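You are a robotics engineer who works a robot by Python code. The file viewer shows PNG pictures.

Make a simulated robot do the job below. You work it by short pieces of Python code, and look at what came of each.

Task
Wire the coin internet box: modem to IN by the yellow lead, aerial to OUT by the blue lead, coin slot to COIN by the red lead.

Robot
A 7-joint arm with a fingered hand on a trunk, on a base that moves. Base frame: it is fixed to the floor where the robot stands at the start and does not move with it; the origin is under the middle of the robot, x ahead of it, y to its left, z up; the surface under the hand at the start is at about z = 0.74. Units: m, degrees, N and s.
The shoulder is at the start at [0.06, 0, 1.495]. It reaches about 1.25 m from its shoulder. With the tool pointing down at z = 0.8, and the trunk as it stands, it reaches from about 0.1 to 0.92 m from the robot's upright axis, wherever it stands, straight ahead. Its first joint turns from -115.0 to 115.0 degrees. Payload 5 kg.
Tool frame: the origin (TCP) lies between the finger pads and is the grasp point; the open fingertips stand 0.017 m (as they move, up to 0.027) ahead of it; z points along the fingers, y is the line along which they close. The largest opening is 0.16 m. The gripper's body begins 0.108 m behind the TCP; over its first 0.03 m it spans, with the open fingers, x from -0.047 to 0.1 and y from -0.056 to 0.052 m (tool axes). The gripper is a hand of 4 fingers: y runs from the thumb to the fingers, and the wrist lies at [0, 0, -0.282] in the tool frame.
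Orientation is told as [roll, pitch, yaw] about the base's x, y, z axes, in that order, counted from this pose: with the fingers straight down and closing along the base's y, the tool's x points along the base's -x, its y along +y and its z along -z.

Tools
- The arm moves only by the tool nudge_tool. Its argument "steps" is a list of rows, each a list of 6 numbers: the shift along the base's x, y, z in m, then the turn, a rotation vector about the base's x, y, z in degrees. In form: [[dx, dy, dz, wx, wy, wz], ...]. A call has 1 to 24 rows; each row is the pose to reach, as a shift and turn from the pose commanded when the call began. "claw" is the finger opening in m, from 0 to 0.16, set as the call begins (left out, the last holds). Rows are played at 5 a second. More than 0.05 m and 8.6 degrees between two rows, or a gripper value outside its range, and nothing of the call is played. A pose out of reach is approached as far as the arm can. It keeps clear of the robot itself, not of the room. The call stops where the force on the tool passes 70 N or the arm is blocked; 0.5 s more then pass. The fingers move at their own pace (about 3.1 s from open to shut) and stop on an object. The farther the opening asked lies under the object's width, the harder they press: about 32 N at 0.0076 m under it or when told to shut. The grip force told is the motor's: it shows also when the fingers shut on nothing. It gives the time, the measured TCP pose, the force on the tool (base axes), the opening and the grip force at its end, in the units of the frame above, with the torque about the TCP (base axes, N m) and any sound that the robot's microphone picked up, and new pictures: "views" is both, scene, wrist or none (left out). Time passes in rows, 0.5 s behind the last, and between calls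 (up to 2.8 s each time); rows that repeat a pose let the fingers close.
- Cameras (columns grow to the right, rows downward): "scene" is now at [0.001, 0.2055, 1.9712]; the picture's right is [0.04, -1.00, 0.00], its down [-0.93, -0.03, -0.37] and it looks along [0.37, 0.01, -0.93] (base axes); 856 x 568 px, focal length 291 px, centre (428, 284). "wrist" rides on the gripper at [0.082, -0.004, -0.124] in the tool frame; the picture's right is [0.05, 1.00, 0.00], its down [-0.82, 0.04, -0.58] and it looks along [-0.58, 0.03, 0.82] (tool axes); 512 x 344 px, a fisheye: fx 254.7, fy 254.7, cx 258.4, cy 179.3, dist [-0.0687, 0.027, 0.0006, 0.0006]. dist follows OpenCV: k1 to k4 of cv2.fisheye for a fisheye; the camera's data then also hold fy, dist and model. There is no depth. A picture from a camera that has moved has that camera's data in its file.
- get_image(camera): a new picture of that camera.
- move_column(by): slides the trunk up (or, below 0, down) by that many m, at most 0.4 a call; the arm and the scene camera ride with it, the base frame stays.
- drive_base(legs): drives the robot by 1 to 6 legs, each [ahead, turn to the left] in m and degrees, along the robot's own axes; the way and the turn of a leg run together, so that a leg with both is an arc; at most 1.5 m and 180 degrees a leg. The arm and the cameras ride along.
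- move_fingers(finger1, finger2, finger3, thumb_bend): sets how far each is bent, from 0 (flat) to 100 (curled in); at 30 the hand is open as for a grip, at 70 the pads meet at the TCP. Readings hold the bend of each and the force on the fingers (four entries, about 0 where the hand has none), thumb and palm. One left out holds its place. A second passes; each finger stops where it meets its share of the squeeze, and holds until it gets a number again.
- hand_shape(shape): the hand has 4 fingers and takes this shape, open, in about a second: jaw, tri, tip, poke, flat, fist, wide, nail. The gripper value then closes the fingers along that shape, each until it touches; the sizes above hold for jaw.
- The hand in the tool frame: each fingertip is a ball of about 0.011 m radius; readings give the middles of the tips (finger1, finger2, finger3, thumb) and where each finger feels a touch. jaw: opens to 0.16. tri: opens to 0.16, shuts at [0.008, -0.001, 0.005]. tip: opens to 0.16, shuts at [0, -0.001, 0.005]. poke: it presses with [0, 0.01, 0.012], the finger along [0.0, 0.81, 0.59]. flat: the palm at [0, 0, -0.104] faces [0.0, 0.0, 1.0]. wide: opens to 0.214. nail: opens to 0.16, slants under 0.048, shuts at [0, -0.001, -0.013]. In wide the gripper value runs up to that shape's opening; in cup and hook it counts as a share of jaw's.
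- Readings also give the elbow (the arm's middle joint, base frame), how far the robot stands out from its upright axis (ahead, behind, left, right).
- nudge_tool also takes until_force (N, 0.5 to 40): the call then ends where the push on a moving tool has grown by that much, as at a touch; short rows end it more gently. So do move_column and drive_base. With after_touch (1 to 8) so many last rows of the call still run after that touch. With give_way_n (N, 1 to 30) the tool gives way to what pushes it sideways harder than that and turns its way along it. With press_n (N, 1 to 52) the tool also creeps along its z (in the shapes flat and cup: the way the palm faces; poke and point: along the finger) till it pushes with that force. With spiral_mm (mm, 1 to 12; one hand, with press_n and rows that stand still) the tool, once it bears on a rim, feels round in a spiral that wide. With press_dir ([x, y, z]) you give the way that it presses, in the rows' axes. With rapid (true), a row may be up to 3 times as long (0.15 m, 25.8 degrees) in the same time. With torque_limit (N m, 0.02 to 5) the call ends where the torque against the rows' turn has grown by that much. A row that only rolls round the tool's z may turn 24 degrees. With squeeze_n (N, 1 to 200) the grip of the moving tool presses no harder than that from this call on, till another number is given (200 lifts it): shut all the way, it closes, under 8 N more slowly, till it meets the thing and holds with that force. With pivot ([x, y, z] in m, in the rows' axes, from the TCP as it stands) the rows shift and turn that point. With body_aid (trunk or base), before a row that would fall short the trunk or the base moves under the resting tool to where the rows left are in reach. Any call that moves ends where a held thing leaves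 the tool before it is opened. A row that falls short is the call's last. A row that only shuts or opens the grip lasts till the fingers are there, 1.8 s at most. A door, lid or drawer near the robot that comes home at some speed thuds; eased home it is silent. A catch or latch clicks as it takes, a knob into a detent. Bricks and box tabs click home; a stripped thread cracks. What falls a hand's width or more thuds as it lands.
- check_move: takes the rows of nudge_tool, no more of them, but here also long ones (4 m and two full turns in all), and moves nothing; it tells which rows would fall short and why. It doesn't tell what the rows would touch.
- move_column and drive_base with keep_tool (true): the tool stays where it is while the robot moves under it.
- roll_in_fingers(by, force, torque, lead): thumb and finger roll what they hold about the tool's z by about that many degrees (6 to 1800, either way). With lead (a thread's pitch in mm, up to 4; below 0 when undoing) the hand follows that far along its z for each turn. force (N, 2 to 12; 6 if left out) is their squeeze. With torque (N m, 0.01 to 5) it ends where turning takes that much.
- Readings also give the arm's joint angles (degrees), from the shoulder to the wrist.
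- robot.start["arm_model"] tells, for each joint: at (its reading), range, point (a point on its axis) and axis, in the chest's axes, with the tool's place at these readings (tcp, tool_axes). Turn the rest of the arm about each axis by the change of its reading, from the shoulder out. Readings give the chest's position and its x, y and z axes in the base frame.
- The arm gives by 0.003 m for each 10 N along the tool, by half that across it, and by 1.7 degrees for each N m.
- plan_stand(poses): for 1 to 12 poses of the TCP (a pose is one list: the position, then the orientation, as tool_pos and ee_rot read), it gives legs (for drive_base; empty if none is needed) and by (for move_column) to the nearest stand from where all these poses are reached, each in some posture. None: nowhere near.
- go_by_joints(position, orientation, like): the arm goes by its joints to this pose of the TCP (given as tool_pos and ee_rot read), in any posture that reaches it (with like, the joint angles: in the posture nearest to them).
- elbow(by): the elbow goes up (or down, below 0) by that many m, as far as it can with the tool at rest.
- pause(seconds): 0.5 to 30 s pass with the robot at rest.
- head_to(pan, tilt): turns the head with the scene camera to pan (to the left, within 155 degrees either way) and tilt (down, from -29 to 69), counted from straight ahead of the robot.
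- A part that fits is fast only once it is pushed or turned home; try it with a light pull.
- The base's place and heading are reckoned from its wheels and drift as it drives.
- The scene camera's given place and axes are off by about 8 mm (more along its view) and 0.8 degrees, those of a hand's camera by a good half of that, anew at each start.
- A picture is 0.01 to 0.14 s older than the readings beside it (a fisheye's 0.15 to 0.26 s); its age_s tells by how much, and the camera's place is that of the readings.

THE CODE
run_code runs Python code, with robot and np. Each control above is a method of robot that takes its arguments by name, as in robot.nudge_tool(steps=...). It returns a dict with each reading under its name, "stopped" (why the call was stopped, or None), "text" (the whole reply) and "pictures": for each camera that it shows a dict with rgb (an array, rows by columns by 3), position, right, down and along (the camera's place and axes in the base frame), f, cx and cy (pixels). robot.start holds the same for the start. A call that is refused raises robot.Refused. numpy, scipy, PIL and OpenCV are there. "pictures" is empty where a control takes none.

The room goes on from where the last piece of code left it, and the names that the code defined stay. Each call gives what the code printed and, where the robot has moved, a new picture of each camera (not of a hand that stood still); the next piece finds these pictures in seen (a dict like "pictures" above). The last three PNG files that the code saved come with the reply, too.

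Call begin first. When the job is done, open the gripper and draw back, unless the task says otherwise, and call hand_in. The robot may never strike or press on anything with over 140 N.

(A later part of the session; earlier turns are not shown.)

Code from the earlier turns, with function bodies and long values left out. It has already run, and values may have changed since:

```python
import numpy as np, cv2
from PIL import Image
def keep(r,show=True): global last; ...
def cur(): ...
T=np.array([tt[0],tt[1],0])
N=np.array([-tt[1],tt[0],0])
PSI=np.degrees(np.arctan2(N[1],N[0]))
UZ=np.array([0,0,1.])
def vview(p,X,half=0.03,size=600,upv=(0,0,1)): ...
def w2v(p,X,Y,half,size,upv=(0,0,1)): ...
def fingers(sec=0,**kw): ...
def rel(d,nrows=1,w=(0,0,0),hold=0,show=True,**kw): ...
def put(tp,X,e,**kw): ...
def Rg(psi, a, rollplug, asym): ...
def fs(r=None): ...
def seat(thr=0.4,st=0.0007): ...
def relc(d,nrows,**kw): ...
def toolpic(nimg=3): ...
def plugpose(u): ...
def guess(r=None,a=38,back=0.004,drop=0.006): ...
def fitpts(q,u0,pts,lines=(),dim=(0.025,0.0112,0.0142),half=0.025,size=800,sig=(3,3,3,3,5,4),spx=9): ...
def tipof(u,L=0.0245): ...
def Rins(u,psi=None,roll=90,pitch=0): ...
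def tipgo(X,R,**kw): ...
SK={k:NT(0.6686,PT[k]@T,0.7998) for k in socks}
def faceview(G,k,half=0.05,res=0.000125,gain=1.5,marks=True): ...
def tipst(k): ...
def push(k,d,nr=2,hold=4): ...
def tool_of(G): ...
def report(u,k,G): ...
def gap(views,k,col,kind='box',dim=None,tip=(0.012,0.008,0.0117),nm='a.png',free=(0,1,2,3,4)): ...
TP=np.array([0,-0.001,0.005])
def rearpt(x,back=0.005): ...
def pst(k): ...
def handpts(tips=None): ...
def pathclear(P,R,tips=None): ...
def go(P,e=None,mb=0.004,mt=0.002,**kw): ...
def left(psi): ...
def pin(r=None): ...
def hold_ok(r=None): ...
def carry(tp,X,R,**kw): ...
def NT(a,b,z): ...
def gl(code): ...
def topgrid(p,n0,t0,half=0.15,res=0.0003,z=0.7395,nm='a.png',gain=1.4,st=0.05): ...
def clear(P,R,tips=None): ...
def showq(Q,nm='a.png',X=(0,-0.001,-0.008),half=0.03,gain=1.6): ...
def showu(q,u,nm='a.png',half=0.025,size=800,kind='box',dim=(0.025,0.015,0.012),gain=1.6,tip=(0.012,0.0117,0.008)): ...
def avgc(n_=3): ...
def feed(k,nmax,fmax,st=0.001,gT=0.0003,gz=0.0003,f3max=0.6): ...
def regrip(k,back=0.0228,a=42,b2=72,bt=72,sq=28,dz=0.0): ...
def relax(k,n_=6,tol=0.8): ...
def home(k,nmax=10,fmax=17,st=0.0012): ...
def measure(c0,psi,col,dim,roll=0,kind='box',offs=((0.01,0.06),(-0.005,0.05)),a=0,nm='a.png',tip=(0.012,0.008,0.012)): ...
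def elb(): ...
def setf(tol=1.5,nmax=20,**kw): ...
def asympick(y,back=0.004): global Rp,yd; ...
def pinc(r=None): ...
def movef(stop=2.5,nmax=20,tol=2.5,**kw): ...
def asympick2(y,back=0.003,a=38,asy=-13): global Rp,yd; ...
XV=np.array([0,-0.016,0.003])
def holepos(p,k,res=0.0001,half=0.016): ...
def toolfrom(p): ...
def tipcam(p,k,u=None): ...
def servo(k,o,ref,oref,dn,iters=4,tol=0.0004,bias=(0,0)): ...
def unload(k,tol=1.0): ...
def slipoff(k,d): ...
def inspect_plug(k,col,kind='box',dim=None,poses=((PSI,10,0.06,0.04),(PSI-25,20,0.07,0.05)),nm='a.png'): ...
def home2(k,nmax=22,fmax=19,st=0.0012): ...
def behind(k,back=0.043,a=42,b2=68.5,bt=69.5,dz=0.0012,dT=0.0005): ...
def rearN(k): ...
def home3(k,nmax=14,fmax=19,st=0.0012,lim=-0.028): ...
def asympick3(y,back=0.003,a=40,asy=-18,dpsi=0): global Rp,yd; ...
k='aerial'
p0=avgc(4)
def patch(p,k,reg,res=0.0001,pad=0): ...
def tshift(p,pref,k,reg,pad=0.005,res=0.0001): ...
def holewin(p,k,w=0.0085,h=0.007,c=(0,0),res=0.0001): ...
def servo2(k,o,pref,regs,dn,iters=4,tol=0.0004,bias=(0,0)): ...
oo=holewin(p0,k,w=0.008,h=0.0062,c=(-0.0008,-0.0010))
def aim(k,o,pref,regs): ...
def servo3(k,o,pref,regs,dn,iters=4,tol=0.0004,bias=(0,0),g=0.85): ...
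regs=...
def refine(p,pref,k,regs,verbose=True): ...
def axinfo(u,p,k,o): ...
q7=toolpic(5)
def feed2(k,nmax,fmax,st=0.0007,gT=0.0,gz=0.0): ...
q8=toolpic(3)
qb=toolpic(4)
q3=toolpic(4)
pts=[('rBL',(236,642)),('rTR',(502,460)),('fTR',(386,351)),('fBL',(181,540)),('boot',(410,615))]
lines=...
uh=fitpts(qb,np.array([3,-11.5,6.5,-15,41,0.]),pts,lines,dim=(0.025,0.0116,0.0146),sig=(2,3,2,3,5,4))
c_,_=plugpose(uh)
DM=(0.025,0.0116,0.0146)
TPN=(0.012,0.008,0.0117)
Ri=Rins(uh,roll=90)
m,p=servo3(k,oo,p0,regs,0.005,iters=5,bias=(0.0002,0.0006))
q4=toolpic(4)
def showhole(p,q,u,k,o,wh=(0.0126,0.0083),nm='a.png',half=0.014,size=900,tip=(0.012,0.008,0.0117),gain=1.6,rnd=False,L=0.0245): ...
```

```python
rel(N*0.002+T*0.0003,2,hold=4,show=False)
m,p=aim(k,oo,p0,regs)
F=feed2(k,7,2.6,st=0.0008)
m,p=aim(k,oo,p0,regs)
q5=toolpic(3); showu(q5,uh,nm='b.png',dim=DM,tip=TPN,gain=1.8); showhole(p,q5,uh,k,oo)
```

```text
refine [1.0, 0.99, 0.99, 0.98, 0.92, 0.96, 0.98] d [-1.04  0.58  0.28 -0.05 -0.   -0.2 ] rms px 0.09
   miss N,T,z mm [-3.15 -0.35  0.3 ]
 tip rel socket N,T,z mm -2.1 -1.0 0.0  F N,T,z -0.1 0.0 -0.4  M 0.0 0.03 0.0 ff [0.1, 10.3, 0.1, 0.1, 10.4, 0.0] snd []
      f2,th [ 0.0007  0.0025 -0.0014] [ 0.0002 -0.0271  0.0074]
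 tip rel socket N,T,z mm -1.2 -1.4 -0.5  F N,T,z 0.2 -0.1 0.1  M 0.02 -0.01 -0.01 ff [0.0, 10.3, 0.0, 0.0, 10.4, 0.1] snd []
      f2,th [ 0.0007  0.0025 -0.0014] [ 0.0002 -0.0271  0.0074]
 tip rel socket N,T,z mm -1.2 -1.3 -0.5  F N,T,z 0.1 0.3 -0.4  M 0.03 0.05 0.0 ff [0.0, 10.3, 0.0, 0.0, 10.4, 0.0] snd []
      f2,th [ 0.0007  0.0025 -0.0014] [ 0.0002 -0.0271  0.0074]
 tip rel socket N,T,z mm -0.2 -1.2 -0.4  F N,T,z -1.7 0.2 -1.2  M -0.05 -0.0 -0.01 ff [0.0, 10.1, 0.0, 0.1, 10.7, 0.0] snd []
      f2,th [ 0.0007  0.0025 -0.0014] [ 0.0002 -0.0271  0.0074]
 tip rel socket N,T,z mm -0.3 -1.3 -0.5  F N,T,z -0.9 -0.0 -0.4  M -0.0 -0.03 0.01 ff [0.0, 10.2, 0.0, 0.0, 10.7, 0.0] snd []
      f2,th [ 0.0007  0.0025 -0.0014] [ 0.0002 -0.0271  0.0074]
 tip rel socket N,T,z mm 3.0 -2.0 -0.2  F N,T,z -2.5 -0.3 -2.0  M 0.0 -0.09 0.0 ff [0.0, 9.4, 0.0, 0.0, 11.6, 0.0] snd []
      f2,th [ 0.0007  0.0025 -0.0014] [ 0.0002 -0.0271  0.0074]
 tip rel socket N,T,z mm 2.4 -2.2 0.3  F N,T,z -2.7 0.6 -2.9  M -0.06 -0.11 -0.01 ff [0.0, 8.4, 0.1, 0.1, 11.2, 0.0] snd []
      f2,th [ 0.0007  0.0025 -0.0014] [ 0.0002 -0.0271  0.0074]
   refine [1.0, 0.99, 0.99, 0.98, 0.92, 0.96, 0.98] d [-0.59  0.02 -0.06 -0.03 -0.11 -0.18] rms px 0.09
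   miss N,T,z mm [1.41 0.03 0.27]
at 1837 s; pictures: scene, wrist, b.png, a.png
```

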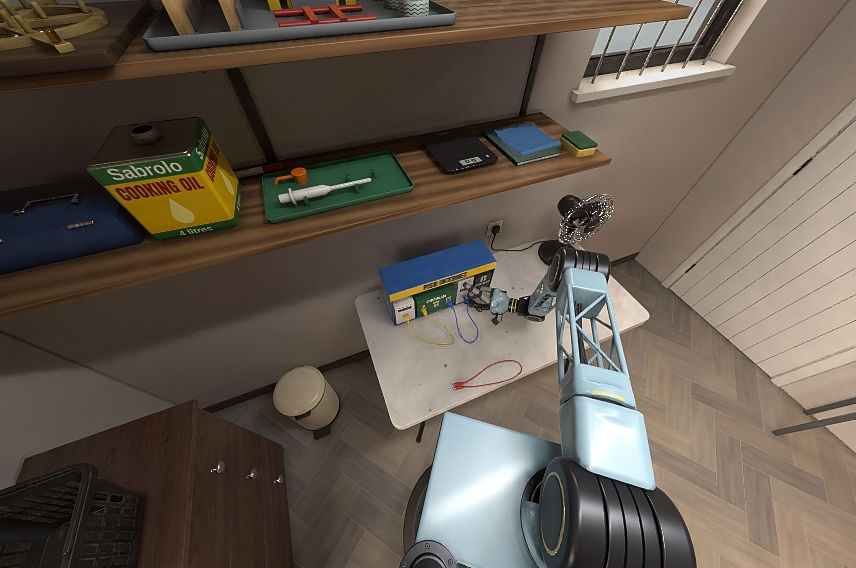

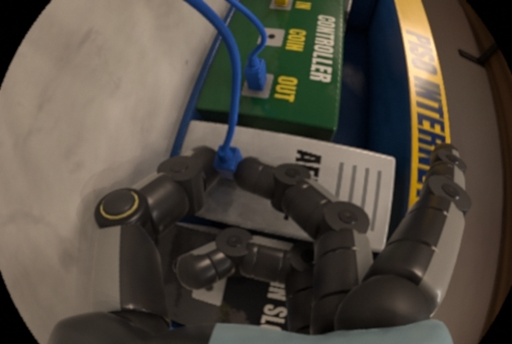

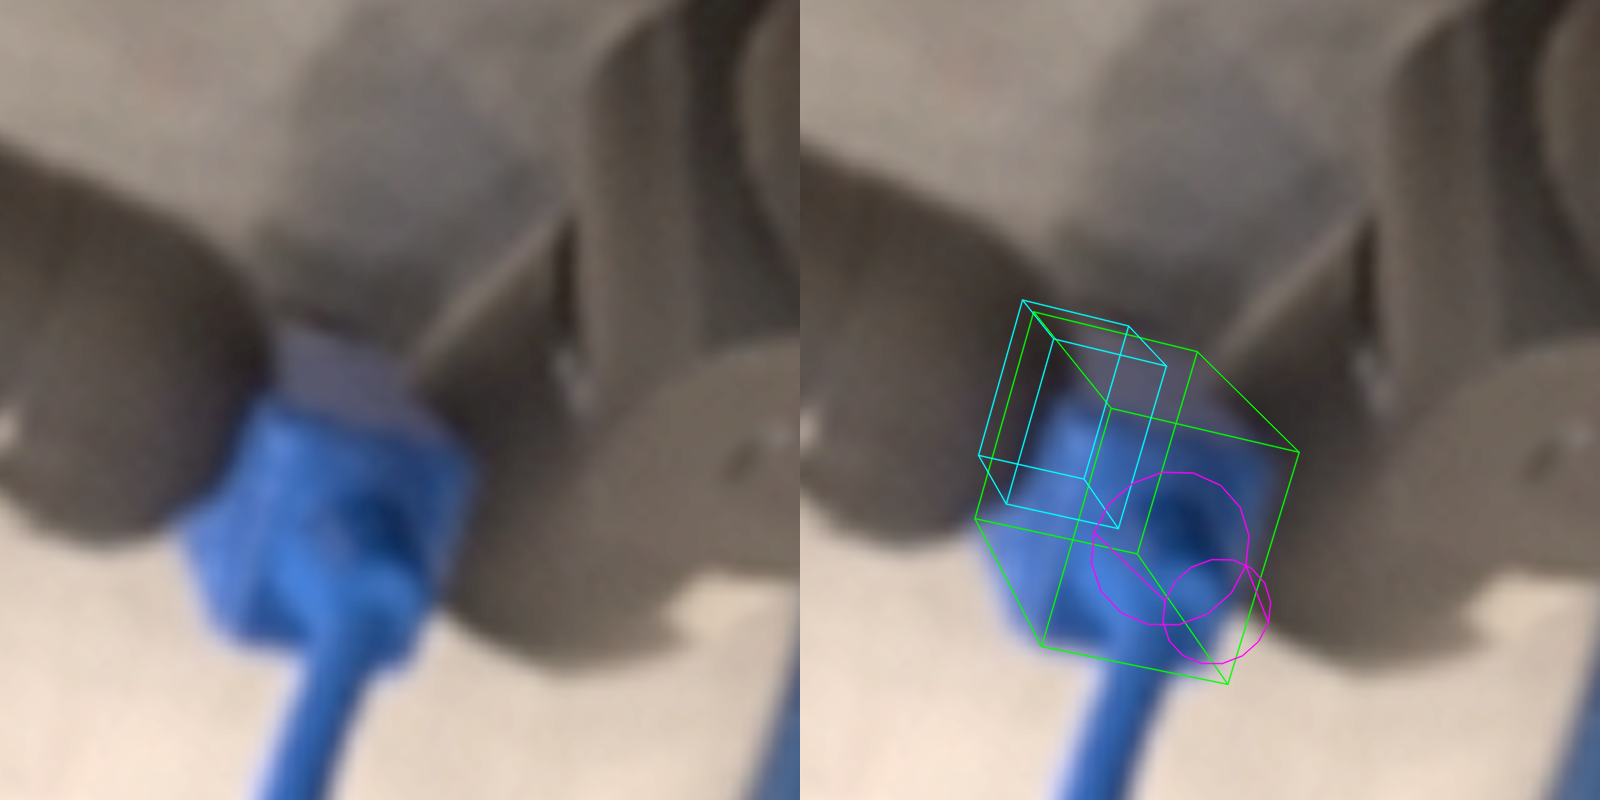

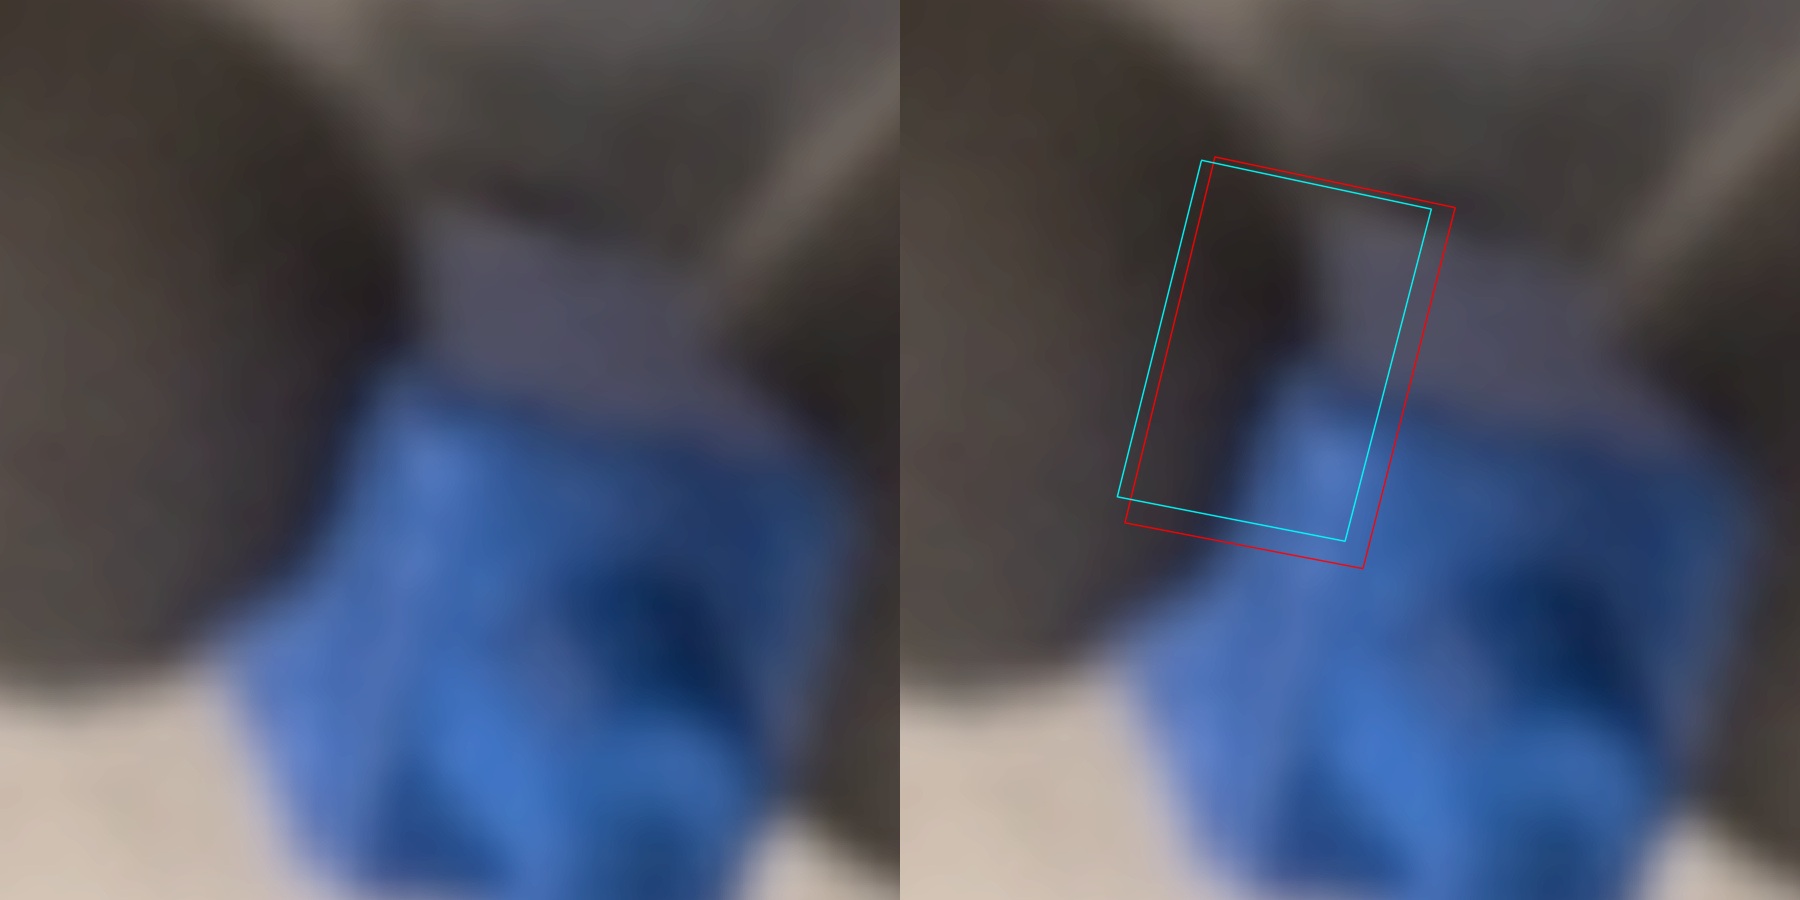

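```python
push(k,-UZ*0.0007,nr=1,hold=3)
F=feed2(k,9,6.0,st=0.0009,gT=0.0003,gz=0.0003)
m,p=aim(k,oo,p0,regs)
q6=toolpic(3); showu(q6,uh,nm='b.png',dim=DM,tip=TPN,gain=1.8)
```

```text
tip rel socket N,T,z mm 2.8 -2.2 -0.2  F N,T,z -3.6 0.7 -1.6  M -0.02 -0.08 0.01 ff [0.0, 8.9, 0.0, 0.1, 10.9, 0.1] snd []
 tip rel socket N,T,z mm 2.0 -1.5 -1.3  F N,T,z -3.6 0.2 -1.5  M 0.03 -0.07 0.01 ff [0.0, 9.6, 0.1, 0.0, 11.0, 0.0] snd []
      f2,th [ 0.0007  0.0025 -0.0014] [ 0.0002 -0.0271  0.0074]
 tip rel socket N,T,z mm 2.3 -1.6 -1.6  F N,T,z -4.2 0.3 -1.2  M -0.02 -0.05 -0.02 ff [0.1, 10.3, 0.0, 0.0, 11.4, 0.1] snd []
      f2,th [ 0.0007  0.0025 -0.0014] [ 0.0002 -0.0271  0.0074]
 tip rel socket N,T,z mm 3.5 -2.3 -1.1  F N,T,z -2.8 -0.1 -0.8  M -0.02 -0.06 -0.03 ff [0.0, 10.4, 0.0, 0.0, 11.0, 0.0] snd []
      f2,th [ 0.0007  0.0025 -0.0014] [ 0.0002 -0.0271  0.0074]
 tip rel socket N,T,z mm 4.0 -2.4 -1.2  F N,T,z -3.1 0.2 -0.3  M 0.0 -0.04 -0.02 ff [0.0, 10.4, 0.0, 0.0, 11.0, 0.0] snd []
      f2,th [ 0.0007  0.0025 -0.0014] [ 0.0002 -0.0271  0.0074]
 tip rel socket N,T,z mm 6.9 0.3 -0.6  F N,T,z -4.1 0.5 -0.4  M -0.03 -0.06 0.01 ff [0.1, 10.9, 0.0, 0.0, 11.2, 0.0] snd []
      f2,th [ 0.0007  0.0025 -0.0014] [ 0.0002 -0.0271  0.0074]
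 tip rel socket N,T,z mm 6.1 -1.6 -0.9  F N,T,z -4.6 0.3 -0.5  M 0.03 -0.08 0.01 ff [0.0, 11.1, 0.1, 0.0, 11.1, 0.1] snd []
      f2,th [ 0.0007  0.0025 -0.0014] [ 0.0002 -0.0271  0.0074]
 tip rel socket N,T,z mm 6.3 -0.8 -2.2  F N,T,z -6.0 0.4 -0.0  M 0.01 -0.08 -0.02 ff [0.0, 11.6, 0.0, 0.1, 11.4, 0.0] snd []
      f2,th [ 0.0001  0.0019 -0.0025] [ 0.0002 -0.0271  0.0074]
 tip rel socket N,T,z mm 6.4 -0.5 -2.2  F N,T,z -6.5 -0.1 -0.4  M -0.02 -0.06 0.02 ff [0.0, 11.6, 0.1, 0.1, 11.6, 0.1] snd []
      f2,th [ 0.0001  0.0019 -0.0025] [ 0.0002 -0.0271  0.0074]
   refine [0.99, 0.99, 0.99, 0.97, 0.85, 0.96, 0.98] d [-2.52  0.12 -0.53 -0.04 -0.05 -0.02] rms px 0.07
   miss N,T,z mm [ 6.64  0.85 -1.42]
at 1847 s; pictures: scene, wrist, b.png
```

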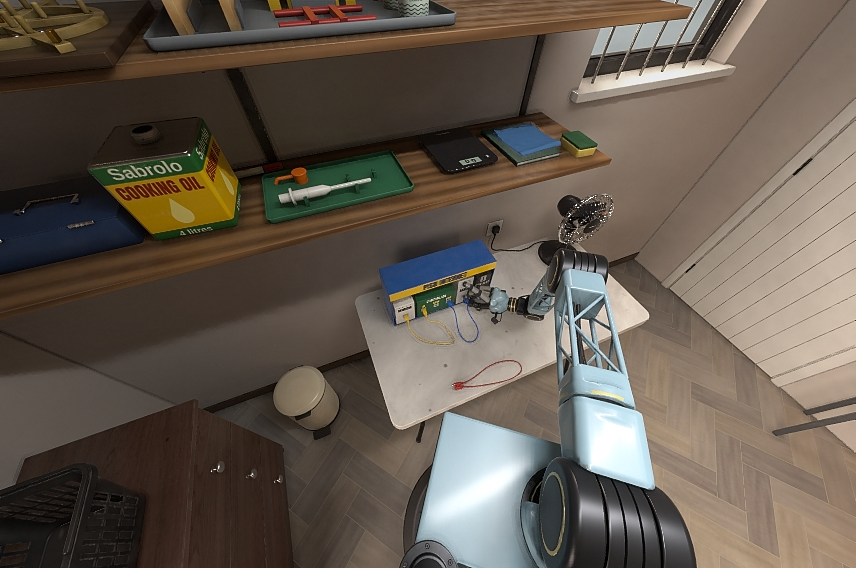

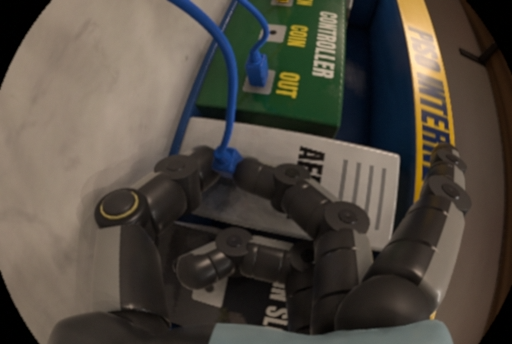

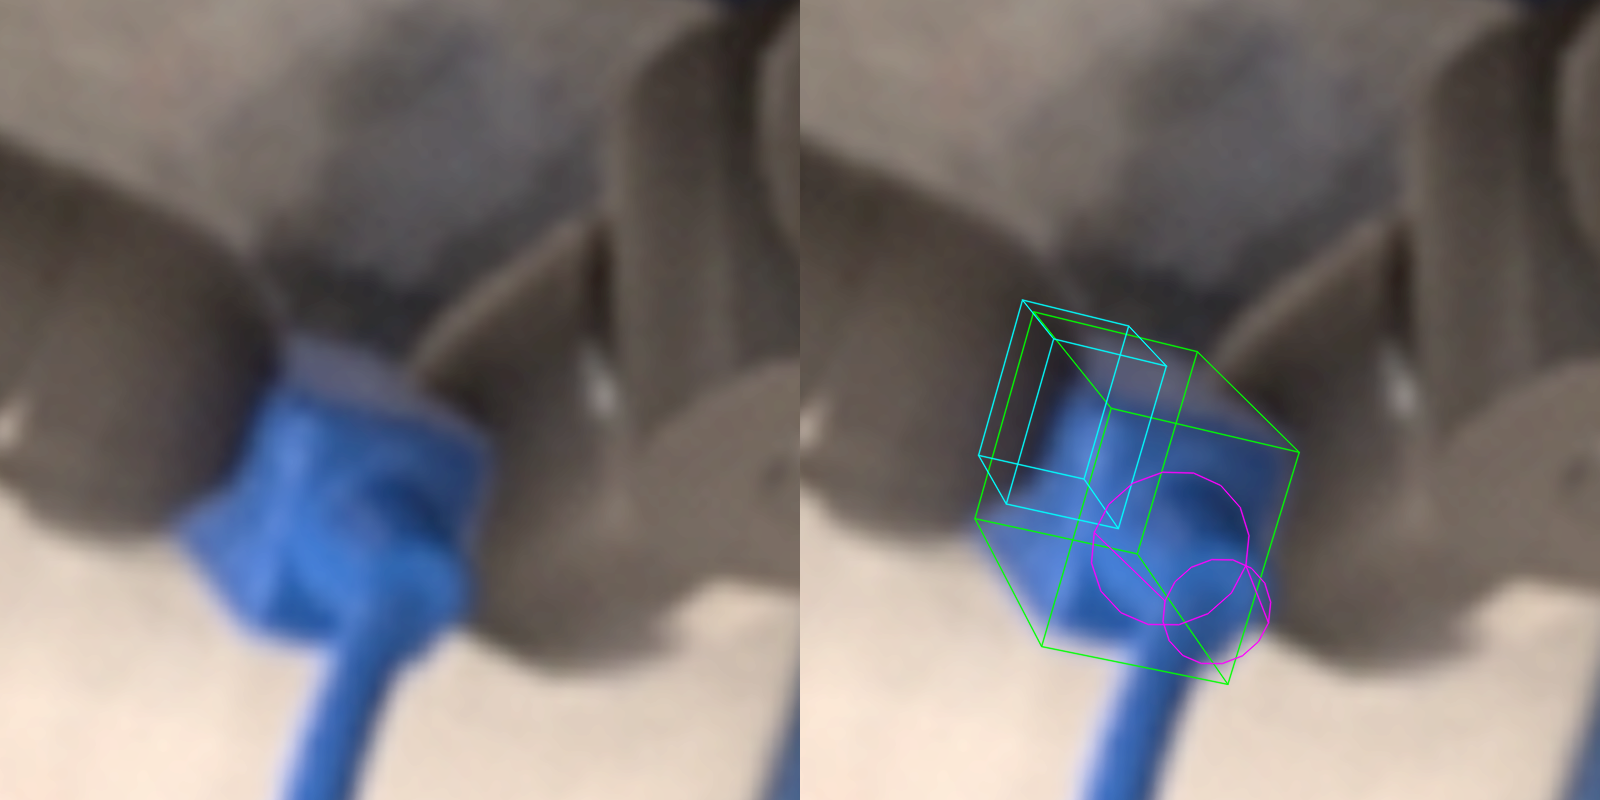

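```python
F=feed2(k,3,7.8,st=0.0008,gT=0.0003,gz=0.0003)
m,p=aim(k,oo,p0,regs)
unload(k)
fingers(0.3,finger2=73,thumb_bend=61); fs(); tipst(k)
q7=toolpic(2)
for i in range(3): push(k,T*0.003-N*0.0007,nr=1,hold=1)
fs()
rel(T*0.025-N*0.012+UZ*0.003,5,show=False); fs()
keep(robot.pause(seconds=0.5),False); q8=toolpic(2); showq([q7,q8],X=XV,half=0.045)
```

```text
tip rel socket N,T,z mm 6.6 -0.5 -2.2  F N,T,z -7.1 0.8 0.2  M -0.02 -0.1 0.03 ff [0.1, 12.0, 0.0, 0.0, 11.8, 0.0] snd []
      f2,th [ 0.0001  0.0019 -0.0025] [ 0.0002 -0.0271  0.0074]
 tip rel socket N,T,z mm 8.2 -1.0 -1.7  F N,T,z -8.3 0.4 0.3  M -0.0 -0.11 0.06 ff [0.0, 12.3, 0.0, 0.0, 11.7, 0.0] snd []
      f2,th [ 0.0001  0.0019 -0.0025] [ 0.0002 -0.0271  0.0074]
   refine [0.99, 0.99, 0.99, 0.97, 0.86, 0.96, 0.98] d [-1.52  1.2  -1.28  0.02  0.11 -0.12] rms px 0.12
   miss N,T,z mm [ 7.5   0.91 -1.44]
 tip rel socket N,T,z mm 8.0 -0.9 -1.6  F N,T,z -4.5 0.3 -0.4  M 0.02 -0.11 0.01 ff [0.0, 11.3, 0.0, 0.0, 11.6, 0.1] snd []
 tip rel socket N,T,z mm 6.9 -1.1 -2.5  F N,T,z -2.2 -0.0 0.4  M 0.02 -0.02 -0.04 ff [0.1, 10.8, 0.1, 0.1, 10.6, 0.0] snd []
 tip rel socket N,T,z mm 7.5 -2.4 -1.6  F N,T,z 0.8 -0.6 0.5  M 0.03 0.03 0.01 ff [0.0, 10.7, 0.1, 0.0, 10.3, 0.0] snd []
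Traceback (most recent call last):
  File "code231", line 4, in <module>
    fingers(0.3,finger2=73,thumb_bend=61); fs(); tipst(k)
    ~~~~~~~^^^^^^^^^^^^^^^^^^^^^^^^^^^^^^
  File "code20", line 4, in fingers
    if sec: r=robot.pause(seconds=sec)
              ~~~~~~~~~~~^^^^^^^^^^^^^
Refused: 0.3 is not a number from 0.5 to 30
at 1854 s; pictures: scene, wrist
```

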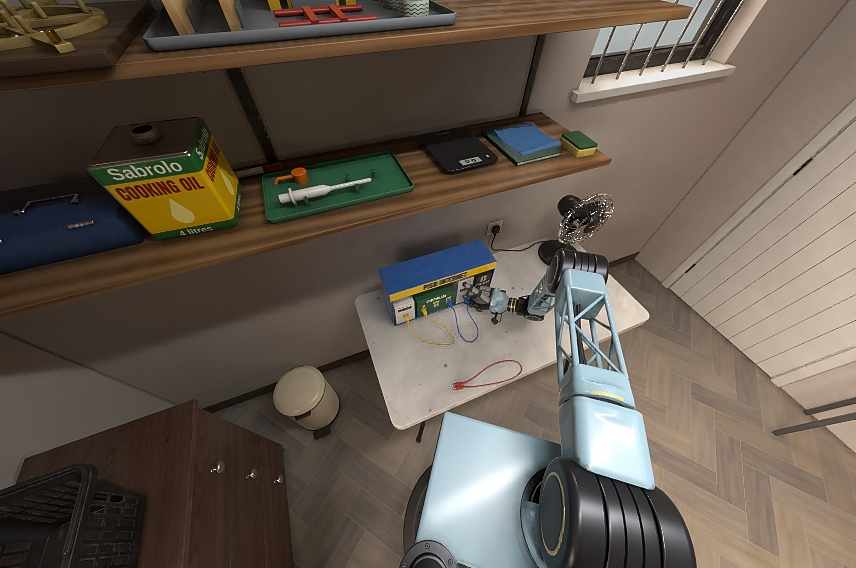

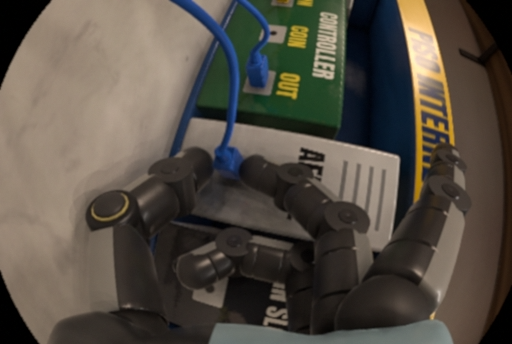

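```python
keep(robot.pause(seconds=0.5),False); fs(); tipst(k)
for i in range(3): push(k,T*0.003-N*0.0007,nr=1,hold=1)
fs()
rel(T*0.025-N*0.012+UZ*0.003,5,show=False); fs()
keep(robot.pause(seconds=0.5),False); q8=toolpic(2); showq([q8],X=XV,half=0.06,nm='b.png')
P_,R_=cur()
go(P_+T*0.01-N*0.03+UZ*0.03,None,show=False)
put(TP,NT(0.56,0.21,0.86),Rins(uh,roll=45),show=False)
put(TP,NT(0.57,0.19,0.86),Rg(PSI,25,0,0),show=False)
setf(finger1=56,finger2=58,thumb_bend=58,tol=2.1)
x,V=inspect_plug(k,'blue')
```

```text
bend [0.0, 73.0, 100.0, 61.0] ff [0.1, 1.6, 0.1, 0.0, 0.0, 0.1] f2 [0.0002 0.004  0.0022] th [-0.0002 -0.0309  0.0051] dist 0.035 ang -4.8 touch [None, [0.0005, -0.005, 0.0036], None, None] gf 1.1 F [-0.6, 0.3, 1.4]
 tip rel socket N,T,z mm 7.3 -2.4 -1.3  F N,T,z -0.3 0.1 1.1  M 0.03 0.03 0.02 ff [0.1, 1.6, 0.1, 0.0, 0.0, 0.1] snd []
 tip rel socket N,T,z mm 5.5 1.1 -0.4  F N,T,z -0.2 -1.0 1.5  M 0.03 0.02 -0.01 ff [0.0, 1.7, 0.0, 0.1, 0.1, 0.0] snd []
 tip rel socket N,T,z mm 4.3 3.8 -0.9  F N,T,z 0.3 -0.4 0.8  M -0.01 0.03 0.0 ff [0.1, 1.2, 0.0, 0.0, 0.1, 0.0] snd []
 tip rel socket N,T,z mm 5.6 7.2 -1.4  F N,T,z -1.2 0.1 0.5  M -0.03 0.02 0.0 ff [0.0, 0.8, 0.1, 0.0, 0.0, 0.0] snd []
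 bend [0.0, 73.0, 100.0, 61.0] ff [0.0, 0.8, 0.1, 0.0, 0.0, 0.0] f2 [0.0002 0.004  0.0022] th [-0.0002 -0.0309  0.0051] dist 0.035 ang -4.8 touch [None, [0.0017, -0.0035, 0.0075], None, None] gf 0.7 F [-0.9, -0.8, 0.5]
 bend [0.0, 73.0, 100.0, 62.0] ff [0.0, 0.0, 0.1, 0.0, 0.0, 0.0] f2 [0.0002 0.004  0.0022] th [-0.0002 -0.0309  0.0051] dist 0.035 ang -4.8 touch None gf 0.1 F [0.0, -0.4, -1.3]
setf 4 calls
 bend [55.0, 57.0, 100.0, 58.0] ff [0.0, 0.1, 0.0, 0.0, 0.1, 0.0] f2 [-0.0004  0.0363  0.0078] th [-0.0001 -0.0381  0.0042] dist 0.0745 ang 2.8 touch None gf 0.1 F [-0.2, 0.1, 0.4]
fit c [626.6976 249.9831 799.8   ] ypr [37.648  0.    90.   ] dim [25. 12. 15.] rms 0.21792038975484476
aerial shoulder N,T,z mm -7.2 0.9 0.0 yaw 0.0
at 1873 s; pictures: scene, wrist, b.png, a.png
```

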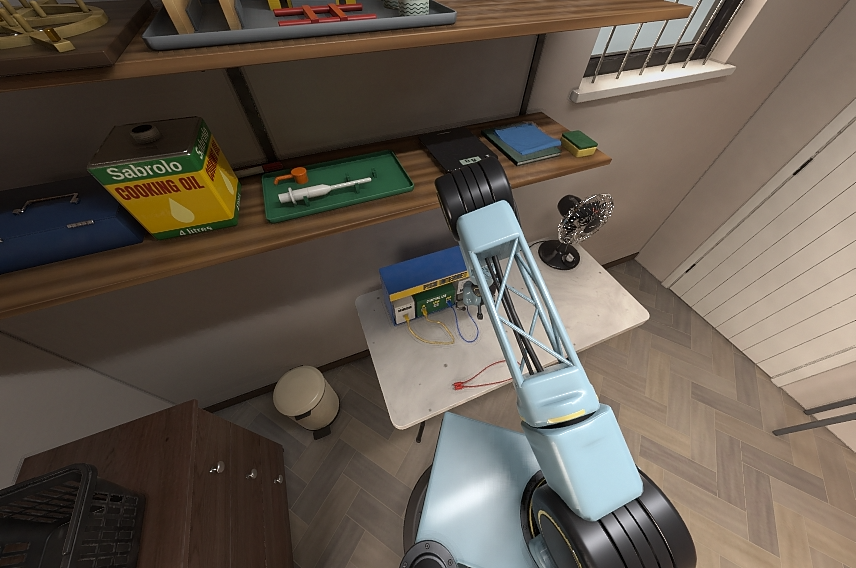

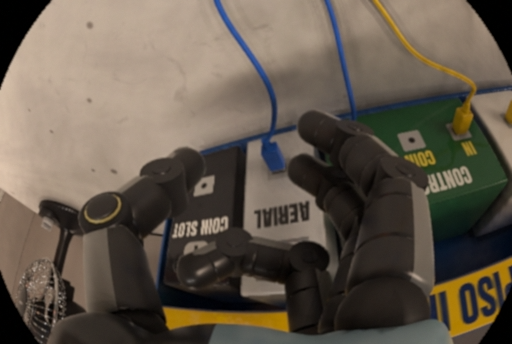

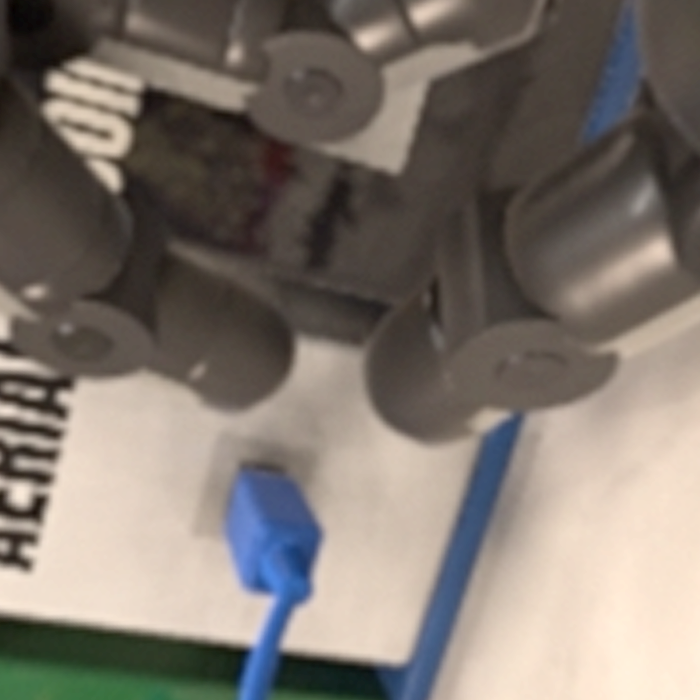

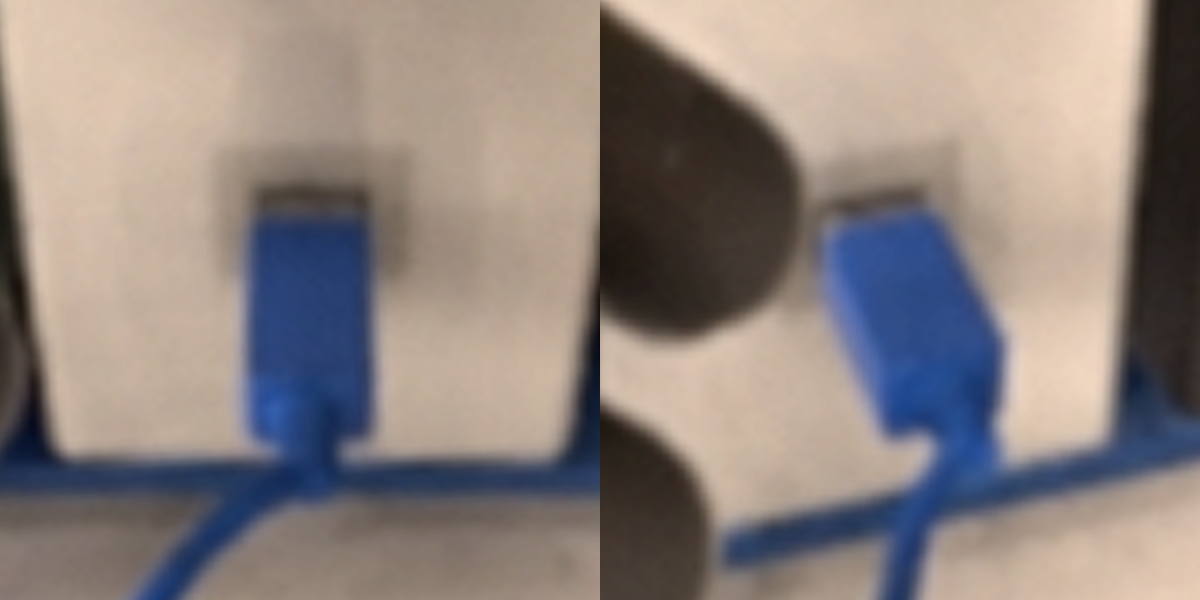

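```python
setf(finger2=61,thumb_bend=61,tol=1.5)
R=Rg(PSI,42,0,0); X=SK[k]-N*0.042+UZ*0.0003-T*0.0003
put(TP,X-R[:,2]*0.03,R,show=False)
r=put(TP,X,R,step=0.005,until_force=3,show=False); print(r['stopped'])
rel([0,0,0],hold=2,show=False,squeeze_n=20); pst(k); fs()
q1=toolpic(2); showq([q1],X=(0,-0.001,0.005))
p=refine(avgc(2),p0,k,regs); P_,R_=toolfrom(p); X_=P_+R_@TP-SK[k]; print(X_@N,X_@T-oo[0],X_[2]-oo[1])
```

```text
setf 1 calls
 bend [56.0, 61.0, 100.0, 62.0] ff [0.0, 0.1, 0.1, 0.1, 0.0, 0.0] f2 [0.0003 0.0288 0.0068] th [ 0.0002 -0.0308  0.0054] dist 0.0596 ang 1.3 touch None gf 0.2 F [-1.0, -0.7, 0.0]
None
 pinch N,T,z mm -40.4 0.9 1.1  F N,T,z -0.2 0.1 -0.1  M 0.01 0.04 0.0 ff [0.1, 0.1, 0.0, 0.1, 0.0, 0.0] w 0.0602 []
 bend [56.0, 61.0, 100.0, 62.0] ff [0.1, 0.1, 0.0, 0.1, 0.0, 0.0] f2 [0.0003 0.0288 0.0068] th [ 0.0002 -0.0308  0.0054] dist 0.0596 ang 1.3 touch None gf 0.1 F [0.4, 0.3, -0.5]
Traceback (most recent call last):
  File "code233", line 7, in <module>
    p=refine(avgc(2),p0,k,regs); P_,R_=toolfrom(p); X_=P_+R_@TP-SK[k]; print(X_@N,X_@T-oo[0],X_[2]-oo[1])
  File "code207", line 7, in refine
    if len(X)<2: raise RuntimeError('no marks %s'%cs)
                 ^^^^^^^^^^^^^^^^^^^^^^^^^^^^^^^^^^^^
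RuntimeError: no marks [0.06, 0.27, 0.32, 0.4, 0.43, 0.69, 0.4]
at 1878 s; pictures: scene, wrist, a.png
```

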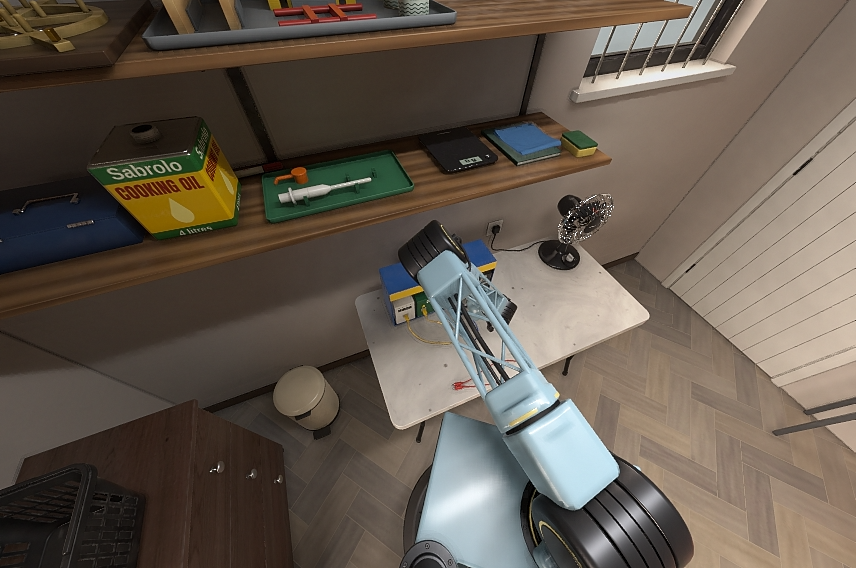

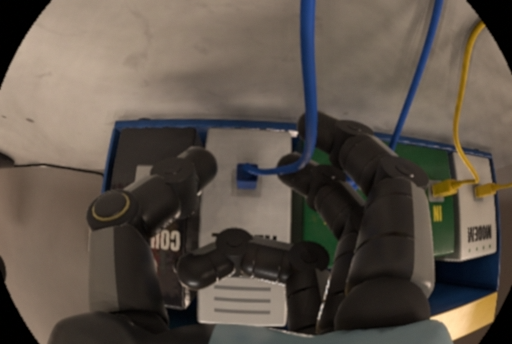

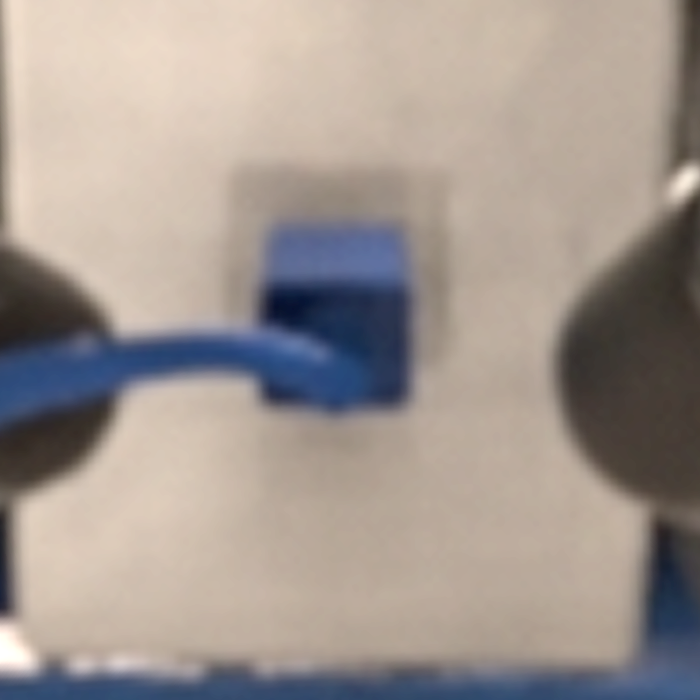

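```python
rel([0,0,0],hold=1,show=False,squeeze_n=12)
fingers(0.5,finger2=69.5); fs(); pst(k)
fingers(0.5,thumb_bend=69); fs(); pst(k)
fingers(0.5,thumb_bend=76); fs(); pst(k)
q2=toolpic(2)
home3(k,nmax=14,fmax=17,st=0.0012)
showq([q2,toolpic(2)],X=(0,-0.001,0.005))
```

```text
bend [56.0, 69.0, 100.0, 62.0] ff [0.0, 0.2, 0.0, 0.0, 0.1, 0.1] tips [[0.0305, 0.0391, 0.0073], [0.0, 0.0132, 0.007], [-0.03, -0.0243, -0.052], [-0.0007, -0.03, 0.005]] w 0.0602 gf 0.3
 bend [56.0, 69.0, 100.0, 62.0] ff [0.0, 0.2, 0.0, 0.0, 0.1, 0.1] f2 [0.     0.0132 0.007 ] th [-0.0007 -0.03    0.005 ] dist 0.0433 ang 2.7 touch None gf 0.3 F [-0.1, -0.2, 0.6]
 pinch N,T,z mm -40.3 0.8 1.1  F N,T,z 0.3 -0.3 0.1  M 0.02 0.03 -0.01 ff [0.0, 0.2, 0.0, 0.0, 0.1, 0.1] w 0.0602 []
bend [56.0, 69.0, 100.0, 69.0] ff [0.1, 0.1, 0.0, 0.1, 0.2, 0.0] tips [[0.0305, 0.0391, 0.0073], [0.0, 0.0132, 0.007], [-0.03, -0.0243, -0.052], [0.0006, -0.0142, 0.0037]] w 0.0467 gf 0.2
 bend [56.0, 69.0, 100.0, 69.0] ff [0.1, 0.1, 0.0, 0.1, 0.2, 0.0] f2 [0.     0.0132 0.007 ] th [ 0.0006 -0.0142  0.0037] dist 0.0276 ang 6.9 touch None gf 0.2 F [-0.3, -0.8, 0.1]
 pinch N,T,z mm -40.4 0.9 1.1  F N,T,z 0.4 0.3 0.0  M 0.0 -0.02 0.02 ff [0.1, 0.1, 0.0, 0.1, 0.2, 0.0] w 0.0467 []
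bend [56.0, 66.0, 100.0, 73.0] ff [0.1, 2.8, 0.0, 0.0, 3.5, 0.1] tips [[0.0305, 0.0391, 0.0073], [-0.0009, 0.0176, 0.008], [-0.03, -0.0243, -0.052], [-0.0003, -0.0047, 0.0001]] w 0.0382 gf 3.7
 bend [56.0, 66.0, 100.0, 73.0] ff [0.1, 2.8, 0.0, 0.0, 3.5, 0.1] f2 [-0.0009  0.0176  0.008 ] th [-0.0003 -0.0047  0.0001] dist 0.0237 ang 19.5 touch [None, [-0.0013, 0.0087, 0.009], None, [-0.0011, 0.0031, 0.0062]] gf 3.7 F [0.1, -2.6, -0.1]
 pinch N,T,z mm -41.2 -0.1 0.9  F N,T,z -1.2 1.6 0.4  M 0.01 0.01 0.02 ff [0.1, 2.8, 0.0, 0.0, 3.5, 0.1] w 0.0382 []
 pinch N,T,z mm -40.9 -0.4 0.9  F N,T,z -2.5 1.7 0.6  M 0.02 -0.04 0.0 ff [0.0, 3.1, 0.0, 0.0, 4.2, 0.0] w 0.0382 []
      touch N [-38.8, -39.0] dist 0.0237
 pinch N,T,z mm -42.1 2.7 0.5  F N,T,z -5.6 1.7 1.0  M 0.04 -0.02 0.02 ff [0.0, 3.0, 0.0, 0.1, 6.5, 0.1] w 0.037 []
      touch N [-39.6, -40.5] dist 0.0228
 pinch N,T,z mm -40.0 1.8 1.4  F N,T,z -6.6 3.1 0.6  M -0.02 -0.01 0.03 ff [0.1, 3.6, 0.1, 0.0, 7.3, 0.0] w 0.0366 []
      touch N [-37.2, -38.3] dist 0.0227
 pinch N,T,z mm -40.0 2.7 1.9  F N,T,z -8.6 2.9 0.4  M -0.0 -0.03 0.09 ff [0.1, 4.3, 0.1, 0.0, 7.9, 0.1] w 0.0364 []
      touch N [-37.0, -39.6] dist 0.0221
 pinch N,T,z mm -38.9 2.6 0.4  F N,T,z -9.0 2.1 0.8  M 0.02 -0.04 0.09 ff [0.0, 4.8, 0.1, 0.1, 7.9, 0.0] w 0.0361 []
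      touch N [-37.5, -39.7] dist 0.0241
 pinch N,T,z mm -37.4 3.4 0.5  F N,T,z -10.3 2.7 1.2  M 0.02 -0.07 0.12 ff [0.0, 5.0, 0.0, 0.0, 8.9, 0.0] w 0.0358 []
      touch N [-34.9, -38.9] dist 0.0241
 pinch N,T,z mm -37.4 2.5 0.5  F N,T,z -11.6 0.5 1.0  M -0.02 -0.08 0.14 ff [0.1, 6.1, 0.1, 0.0, 7.5, 0.0] w 0.0364 []
      touch N [-31.6, -37.2] dist 0.0249
 pinch N,T,z mm -37.5 3.0 0.6  F N,T,z -13.6 -0.1 1.4  M -0.03 -0.05 0.13 ff [0.0, 6.9, 0.0, 0.0, 9.4, 0.0] w 0.036 []
      touch N [-31.6, -35.5] dist 0.0235
 pinch N,T,z mm -37.2 3.1 0.2  F N,T,z -15.7 0.3 1.9  M 0.01 -0.08 0.15 ff [0.0, 7.4, 0.0, 0.0, 10.2, 0.0] w 0.036 []
      touch N [-30.7, -36.4] dist 0.0235
 pinch N,T,z mm -37.1 2.7 -0.4  F N,T,z -17.7 0.3 1.8  M -0.01 -0.03 0.16 ff [0.1, 9.1, 0.0, 0.1, 12.6, 0.1] w 0.0355 []
      touch N [-31.2, -34.4] dist 0.0234
at 1891 s; pictures: scene, wrist, a.png
```

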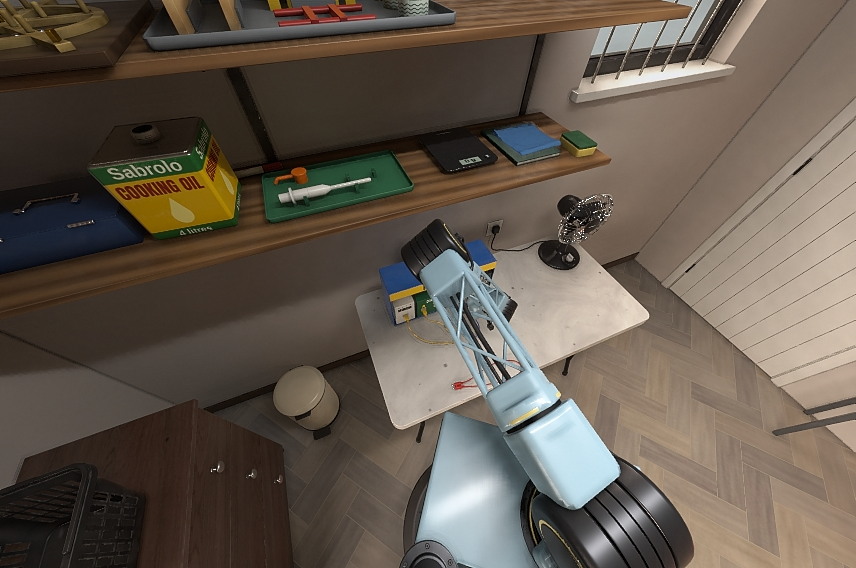

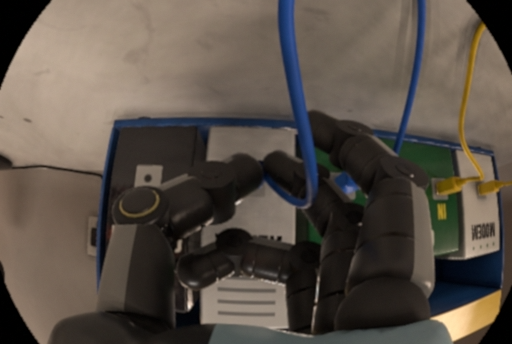

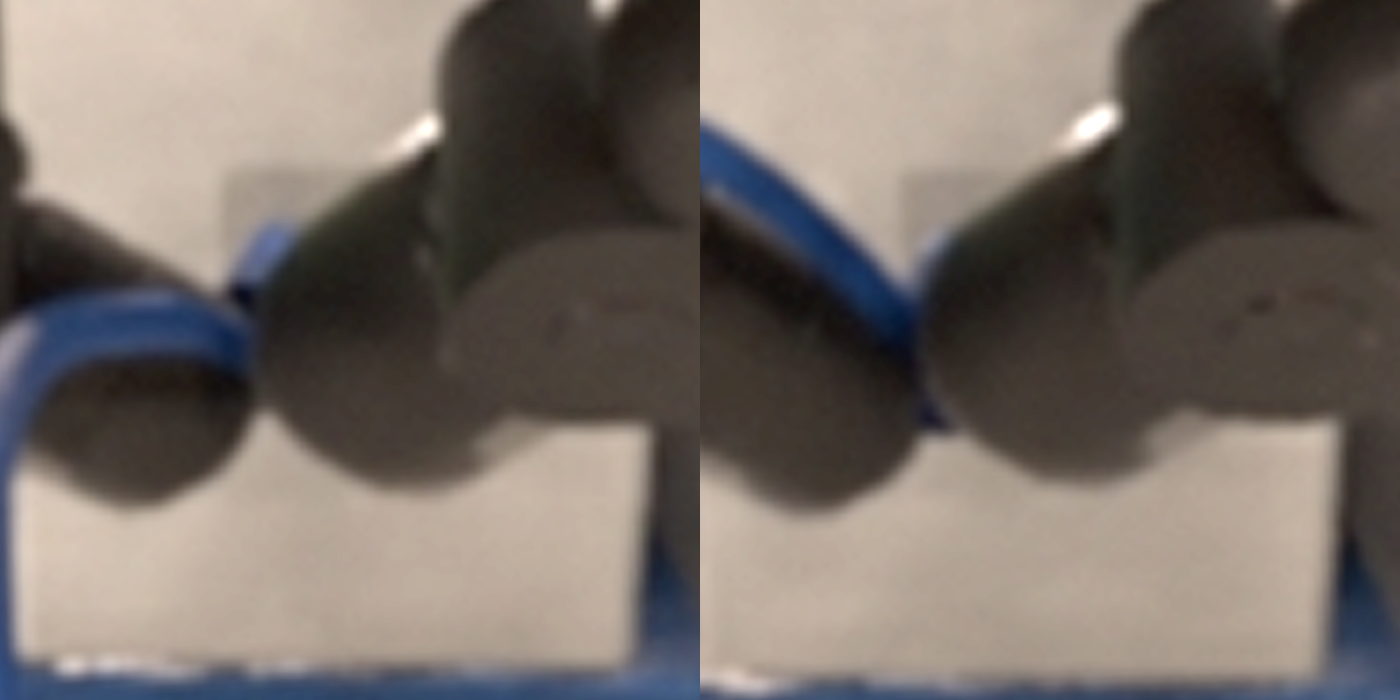

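```python
rel(-N*0.004,2,hold=2,show=False); pst(k)
rel(-N*0.003,2,hold=2,show=False); pst(k)
setf(finger2=62,thumb_bend=62,tol=1.5); pst(k)
q1=toolpic(2)
showq([q1],X=(0,-0.001,0.005),half=0.04)
```

```text
pinch N,T,z mm -37.7 2.7 0.1  F N,T,z -10.2 1.6 0.6  M 0.04 -0.06 0.08 ff [0.0, 6.3, 0.0, 0.1, 8.8, 0.1] w 0.0358 []
 pinch N,T,z mm -37.8 3.5 2.2  F N,T,z -4.6 1.8 0.4  M 0.01 -0.04 0.05 ff [0.0, 4.6, 0.0, 0.0, 6.8, 0.0] w 0.0358 []
setf 2 calls
 bend [56.0, 62.0, 100.0, 62.0] ff [0.1, 0.0, 0.0, 0.0, 0.1, 0.1] f2 [-0.0008  0.0259  0.0061] th [ 0.0003 -0.0279  0.0045] dist 0.0538 ang 1.7 touch None gf 0.0 F [1.3, -0.2, 1.1]
 pinch N,T,z mm -35.6 2.1 1.1  F N,T,z -0.0 0.2 0.2  M 0.02 0.0 0.03 ff [0.1, 0.0, 0.0, 0.0, 0.1, 0.1] w 0.0585 []
at 1895 s; pictures: scene, wrist, a.png
```

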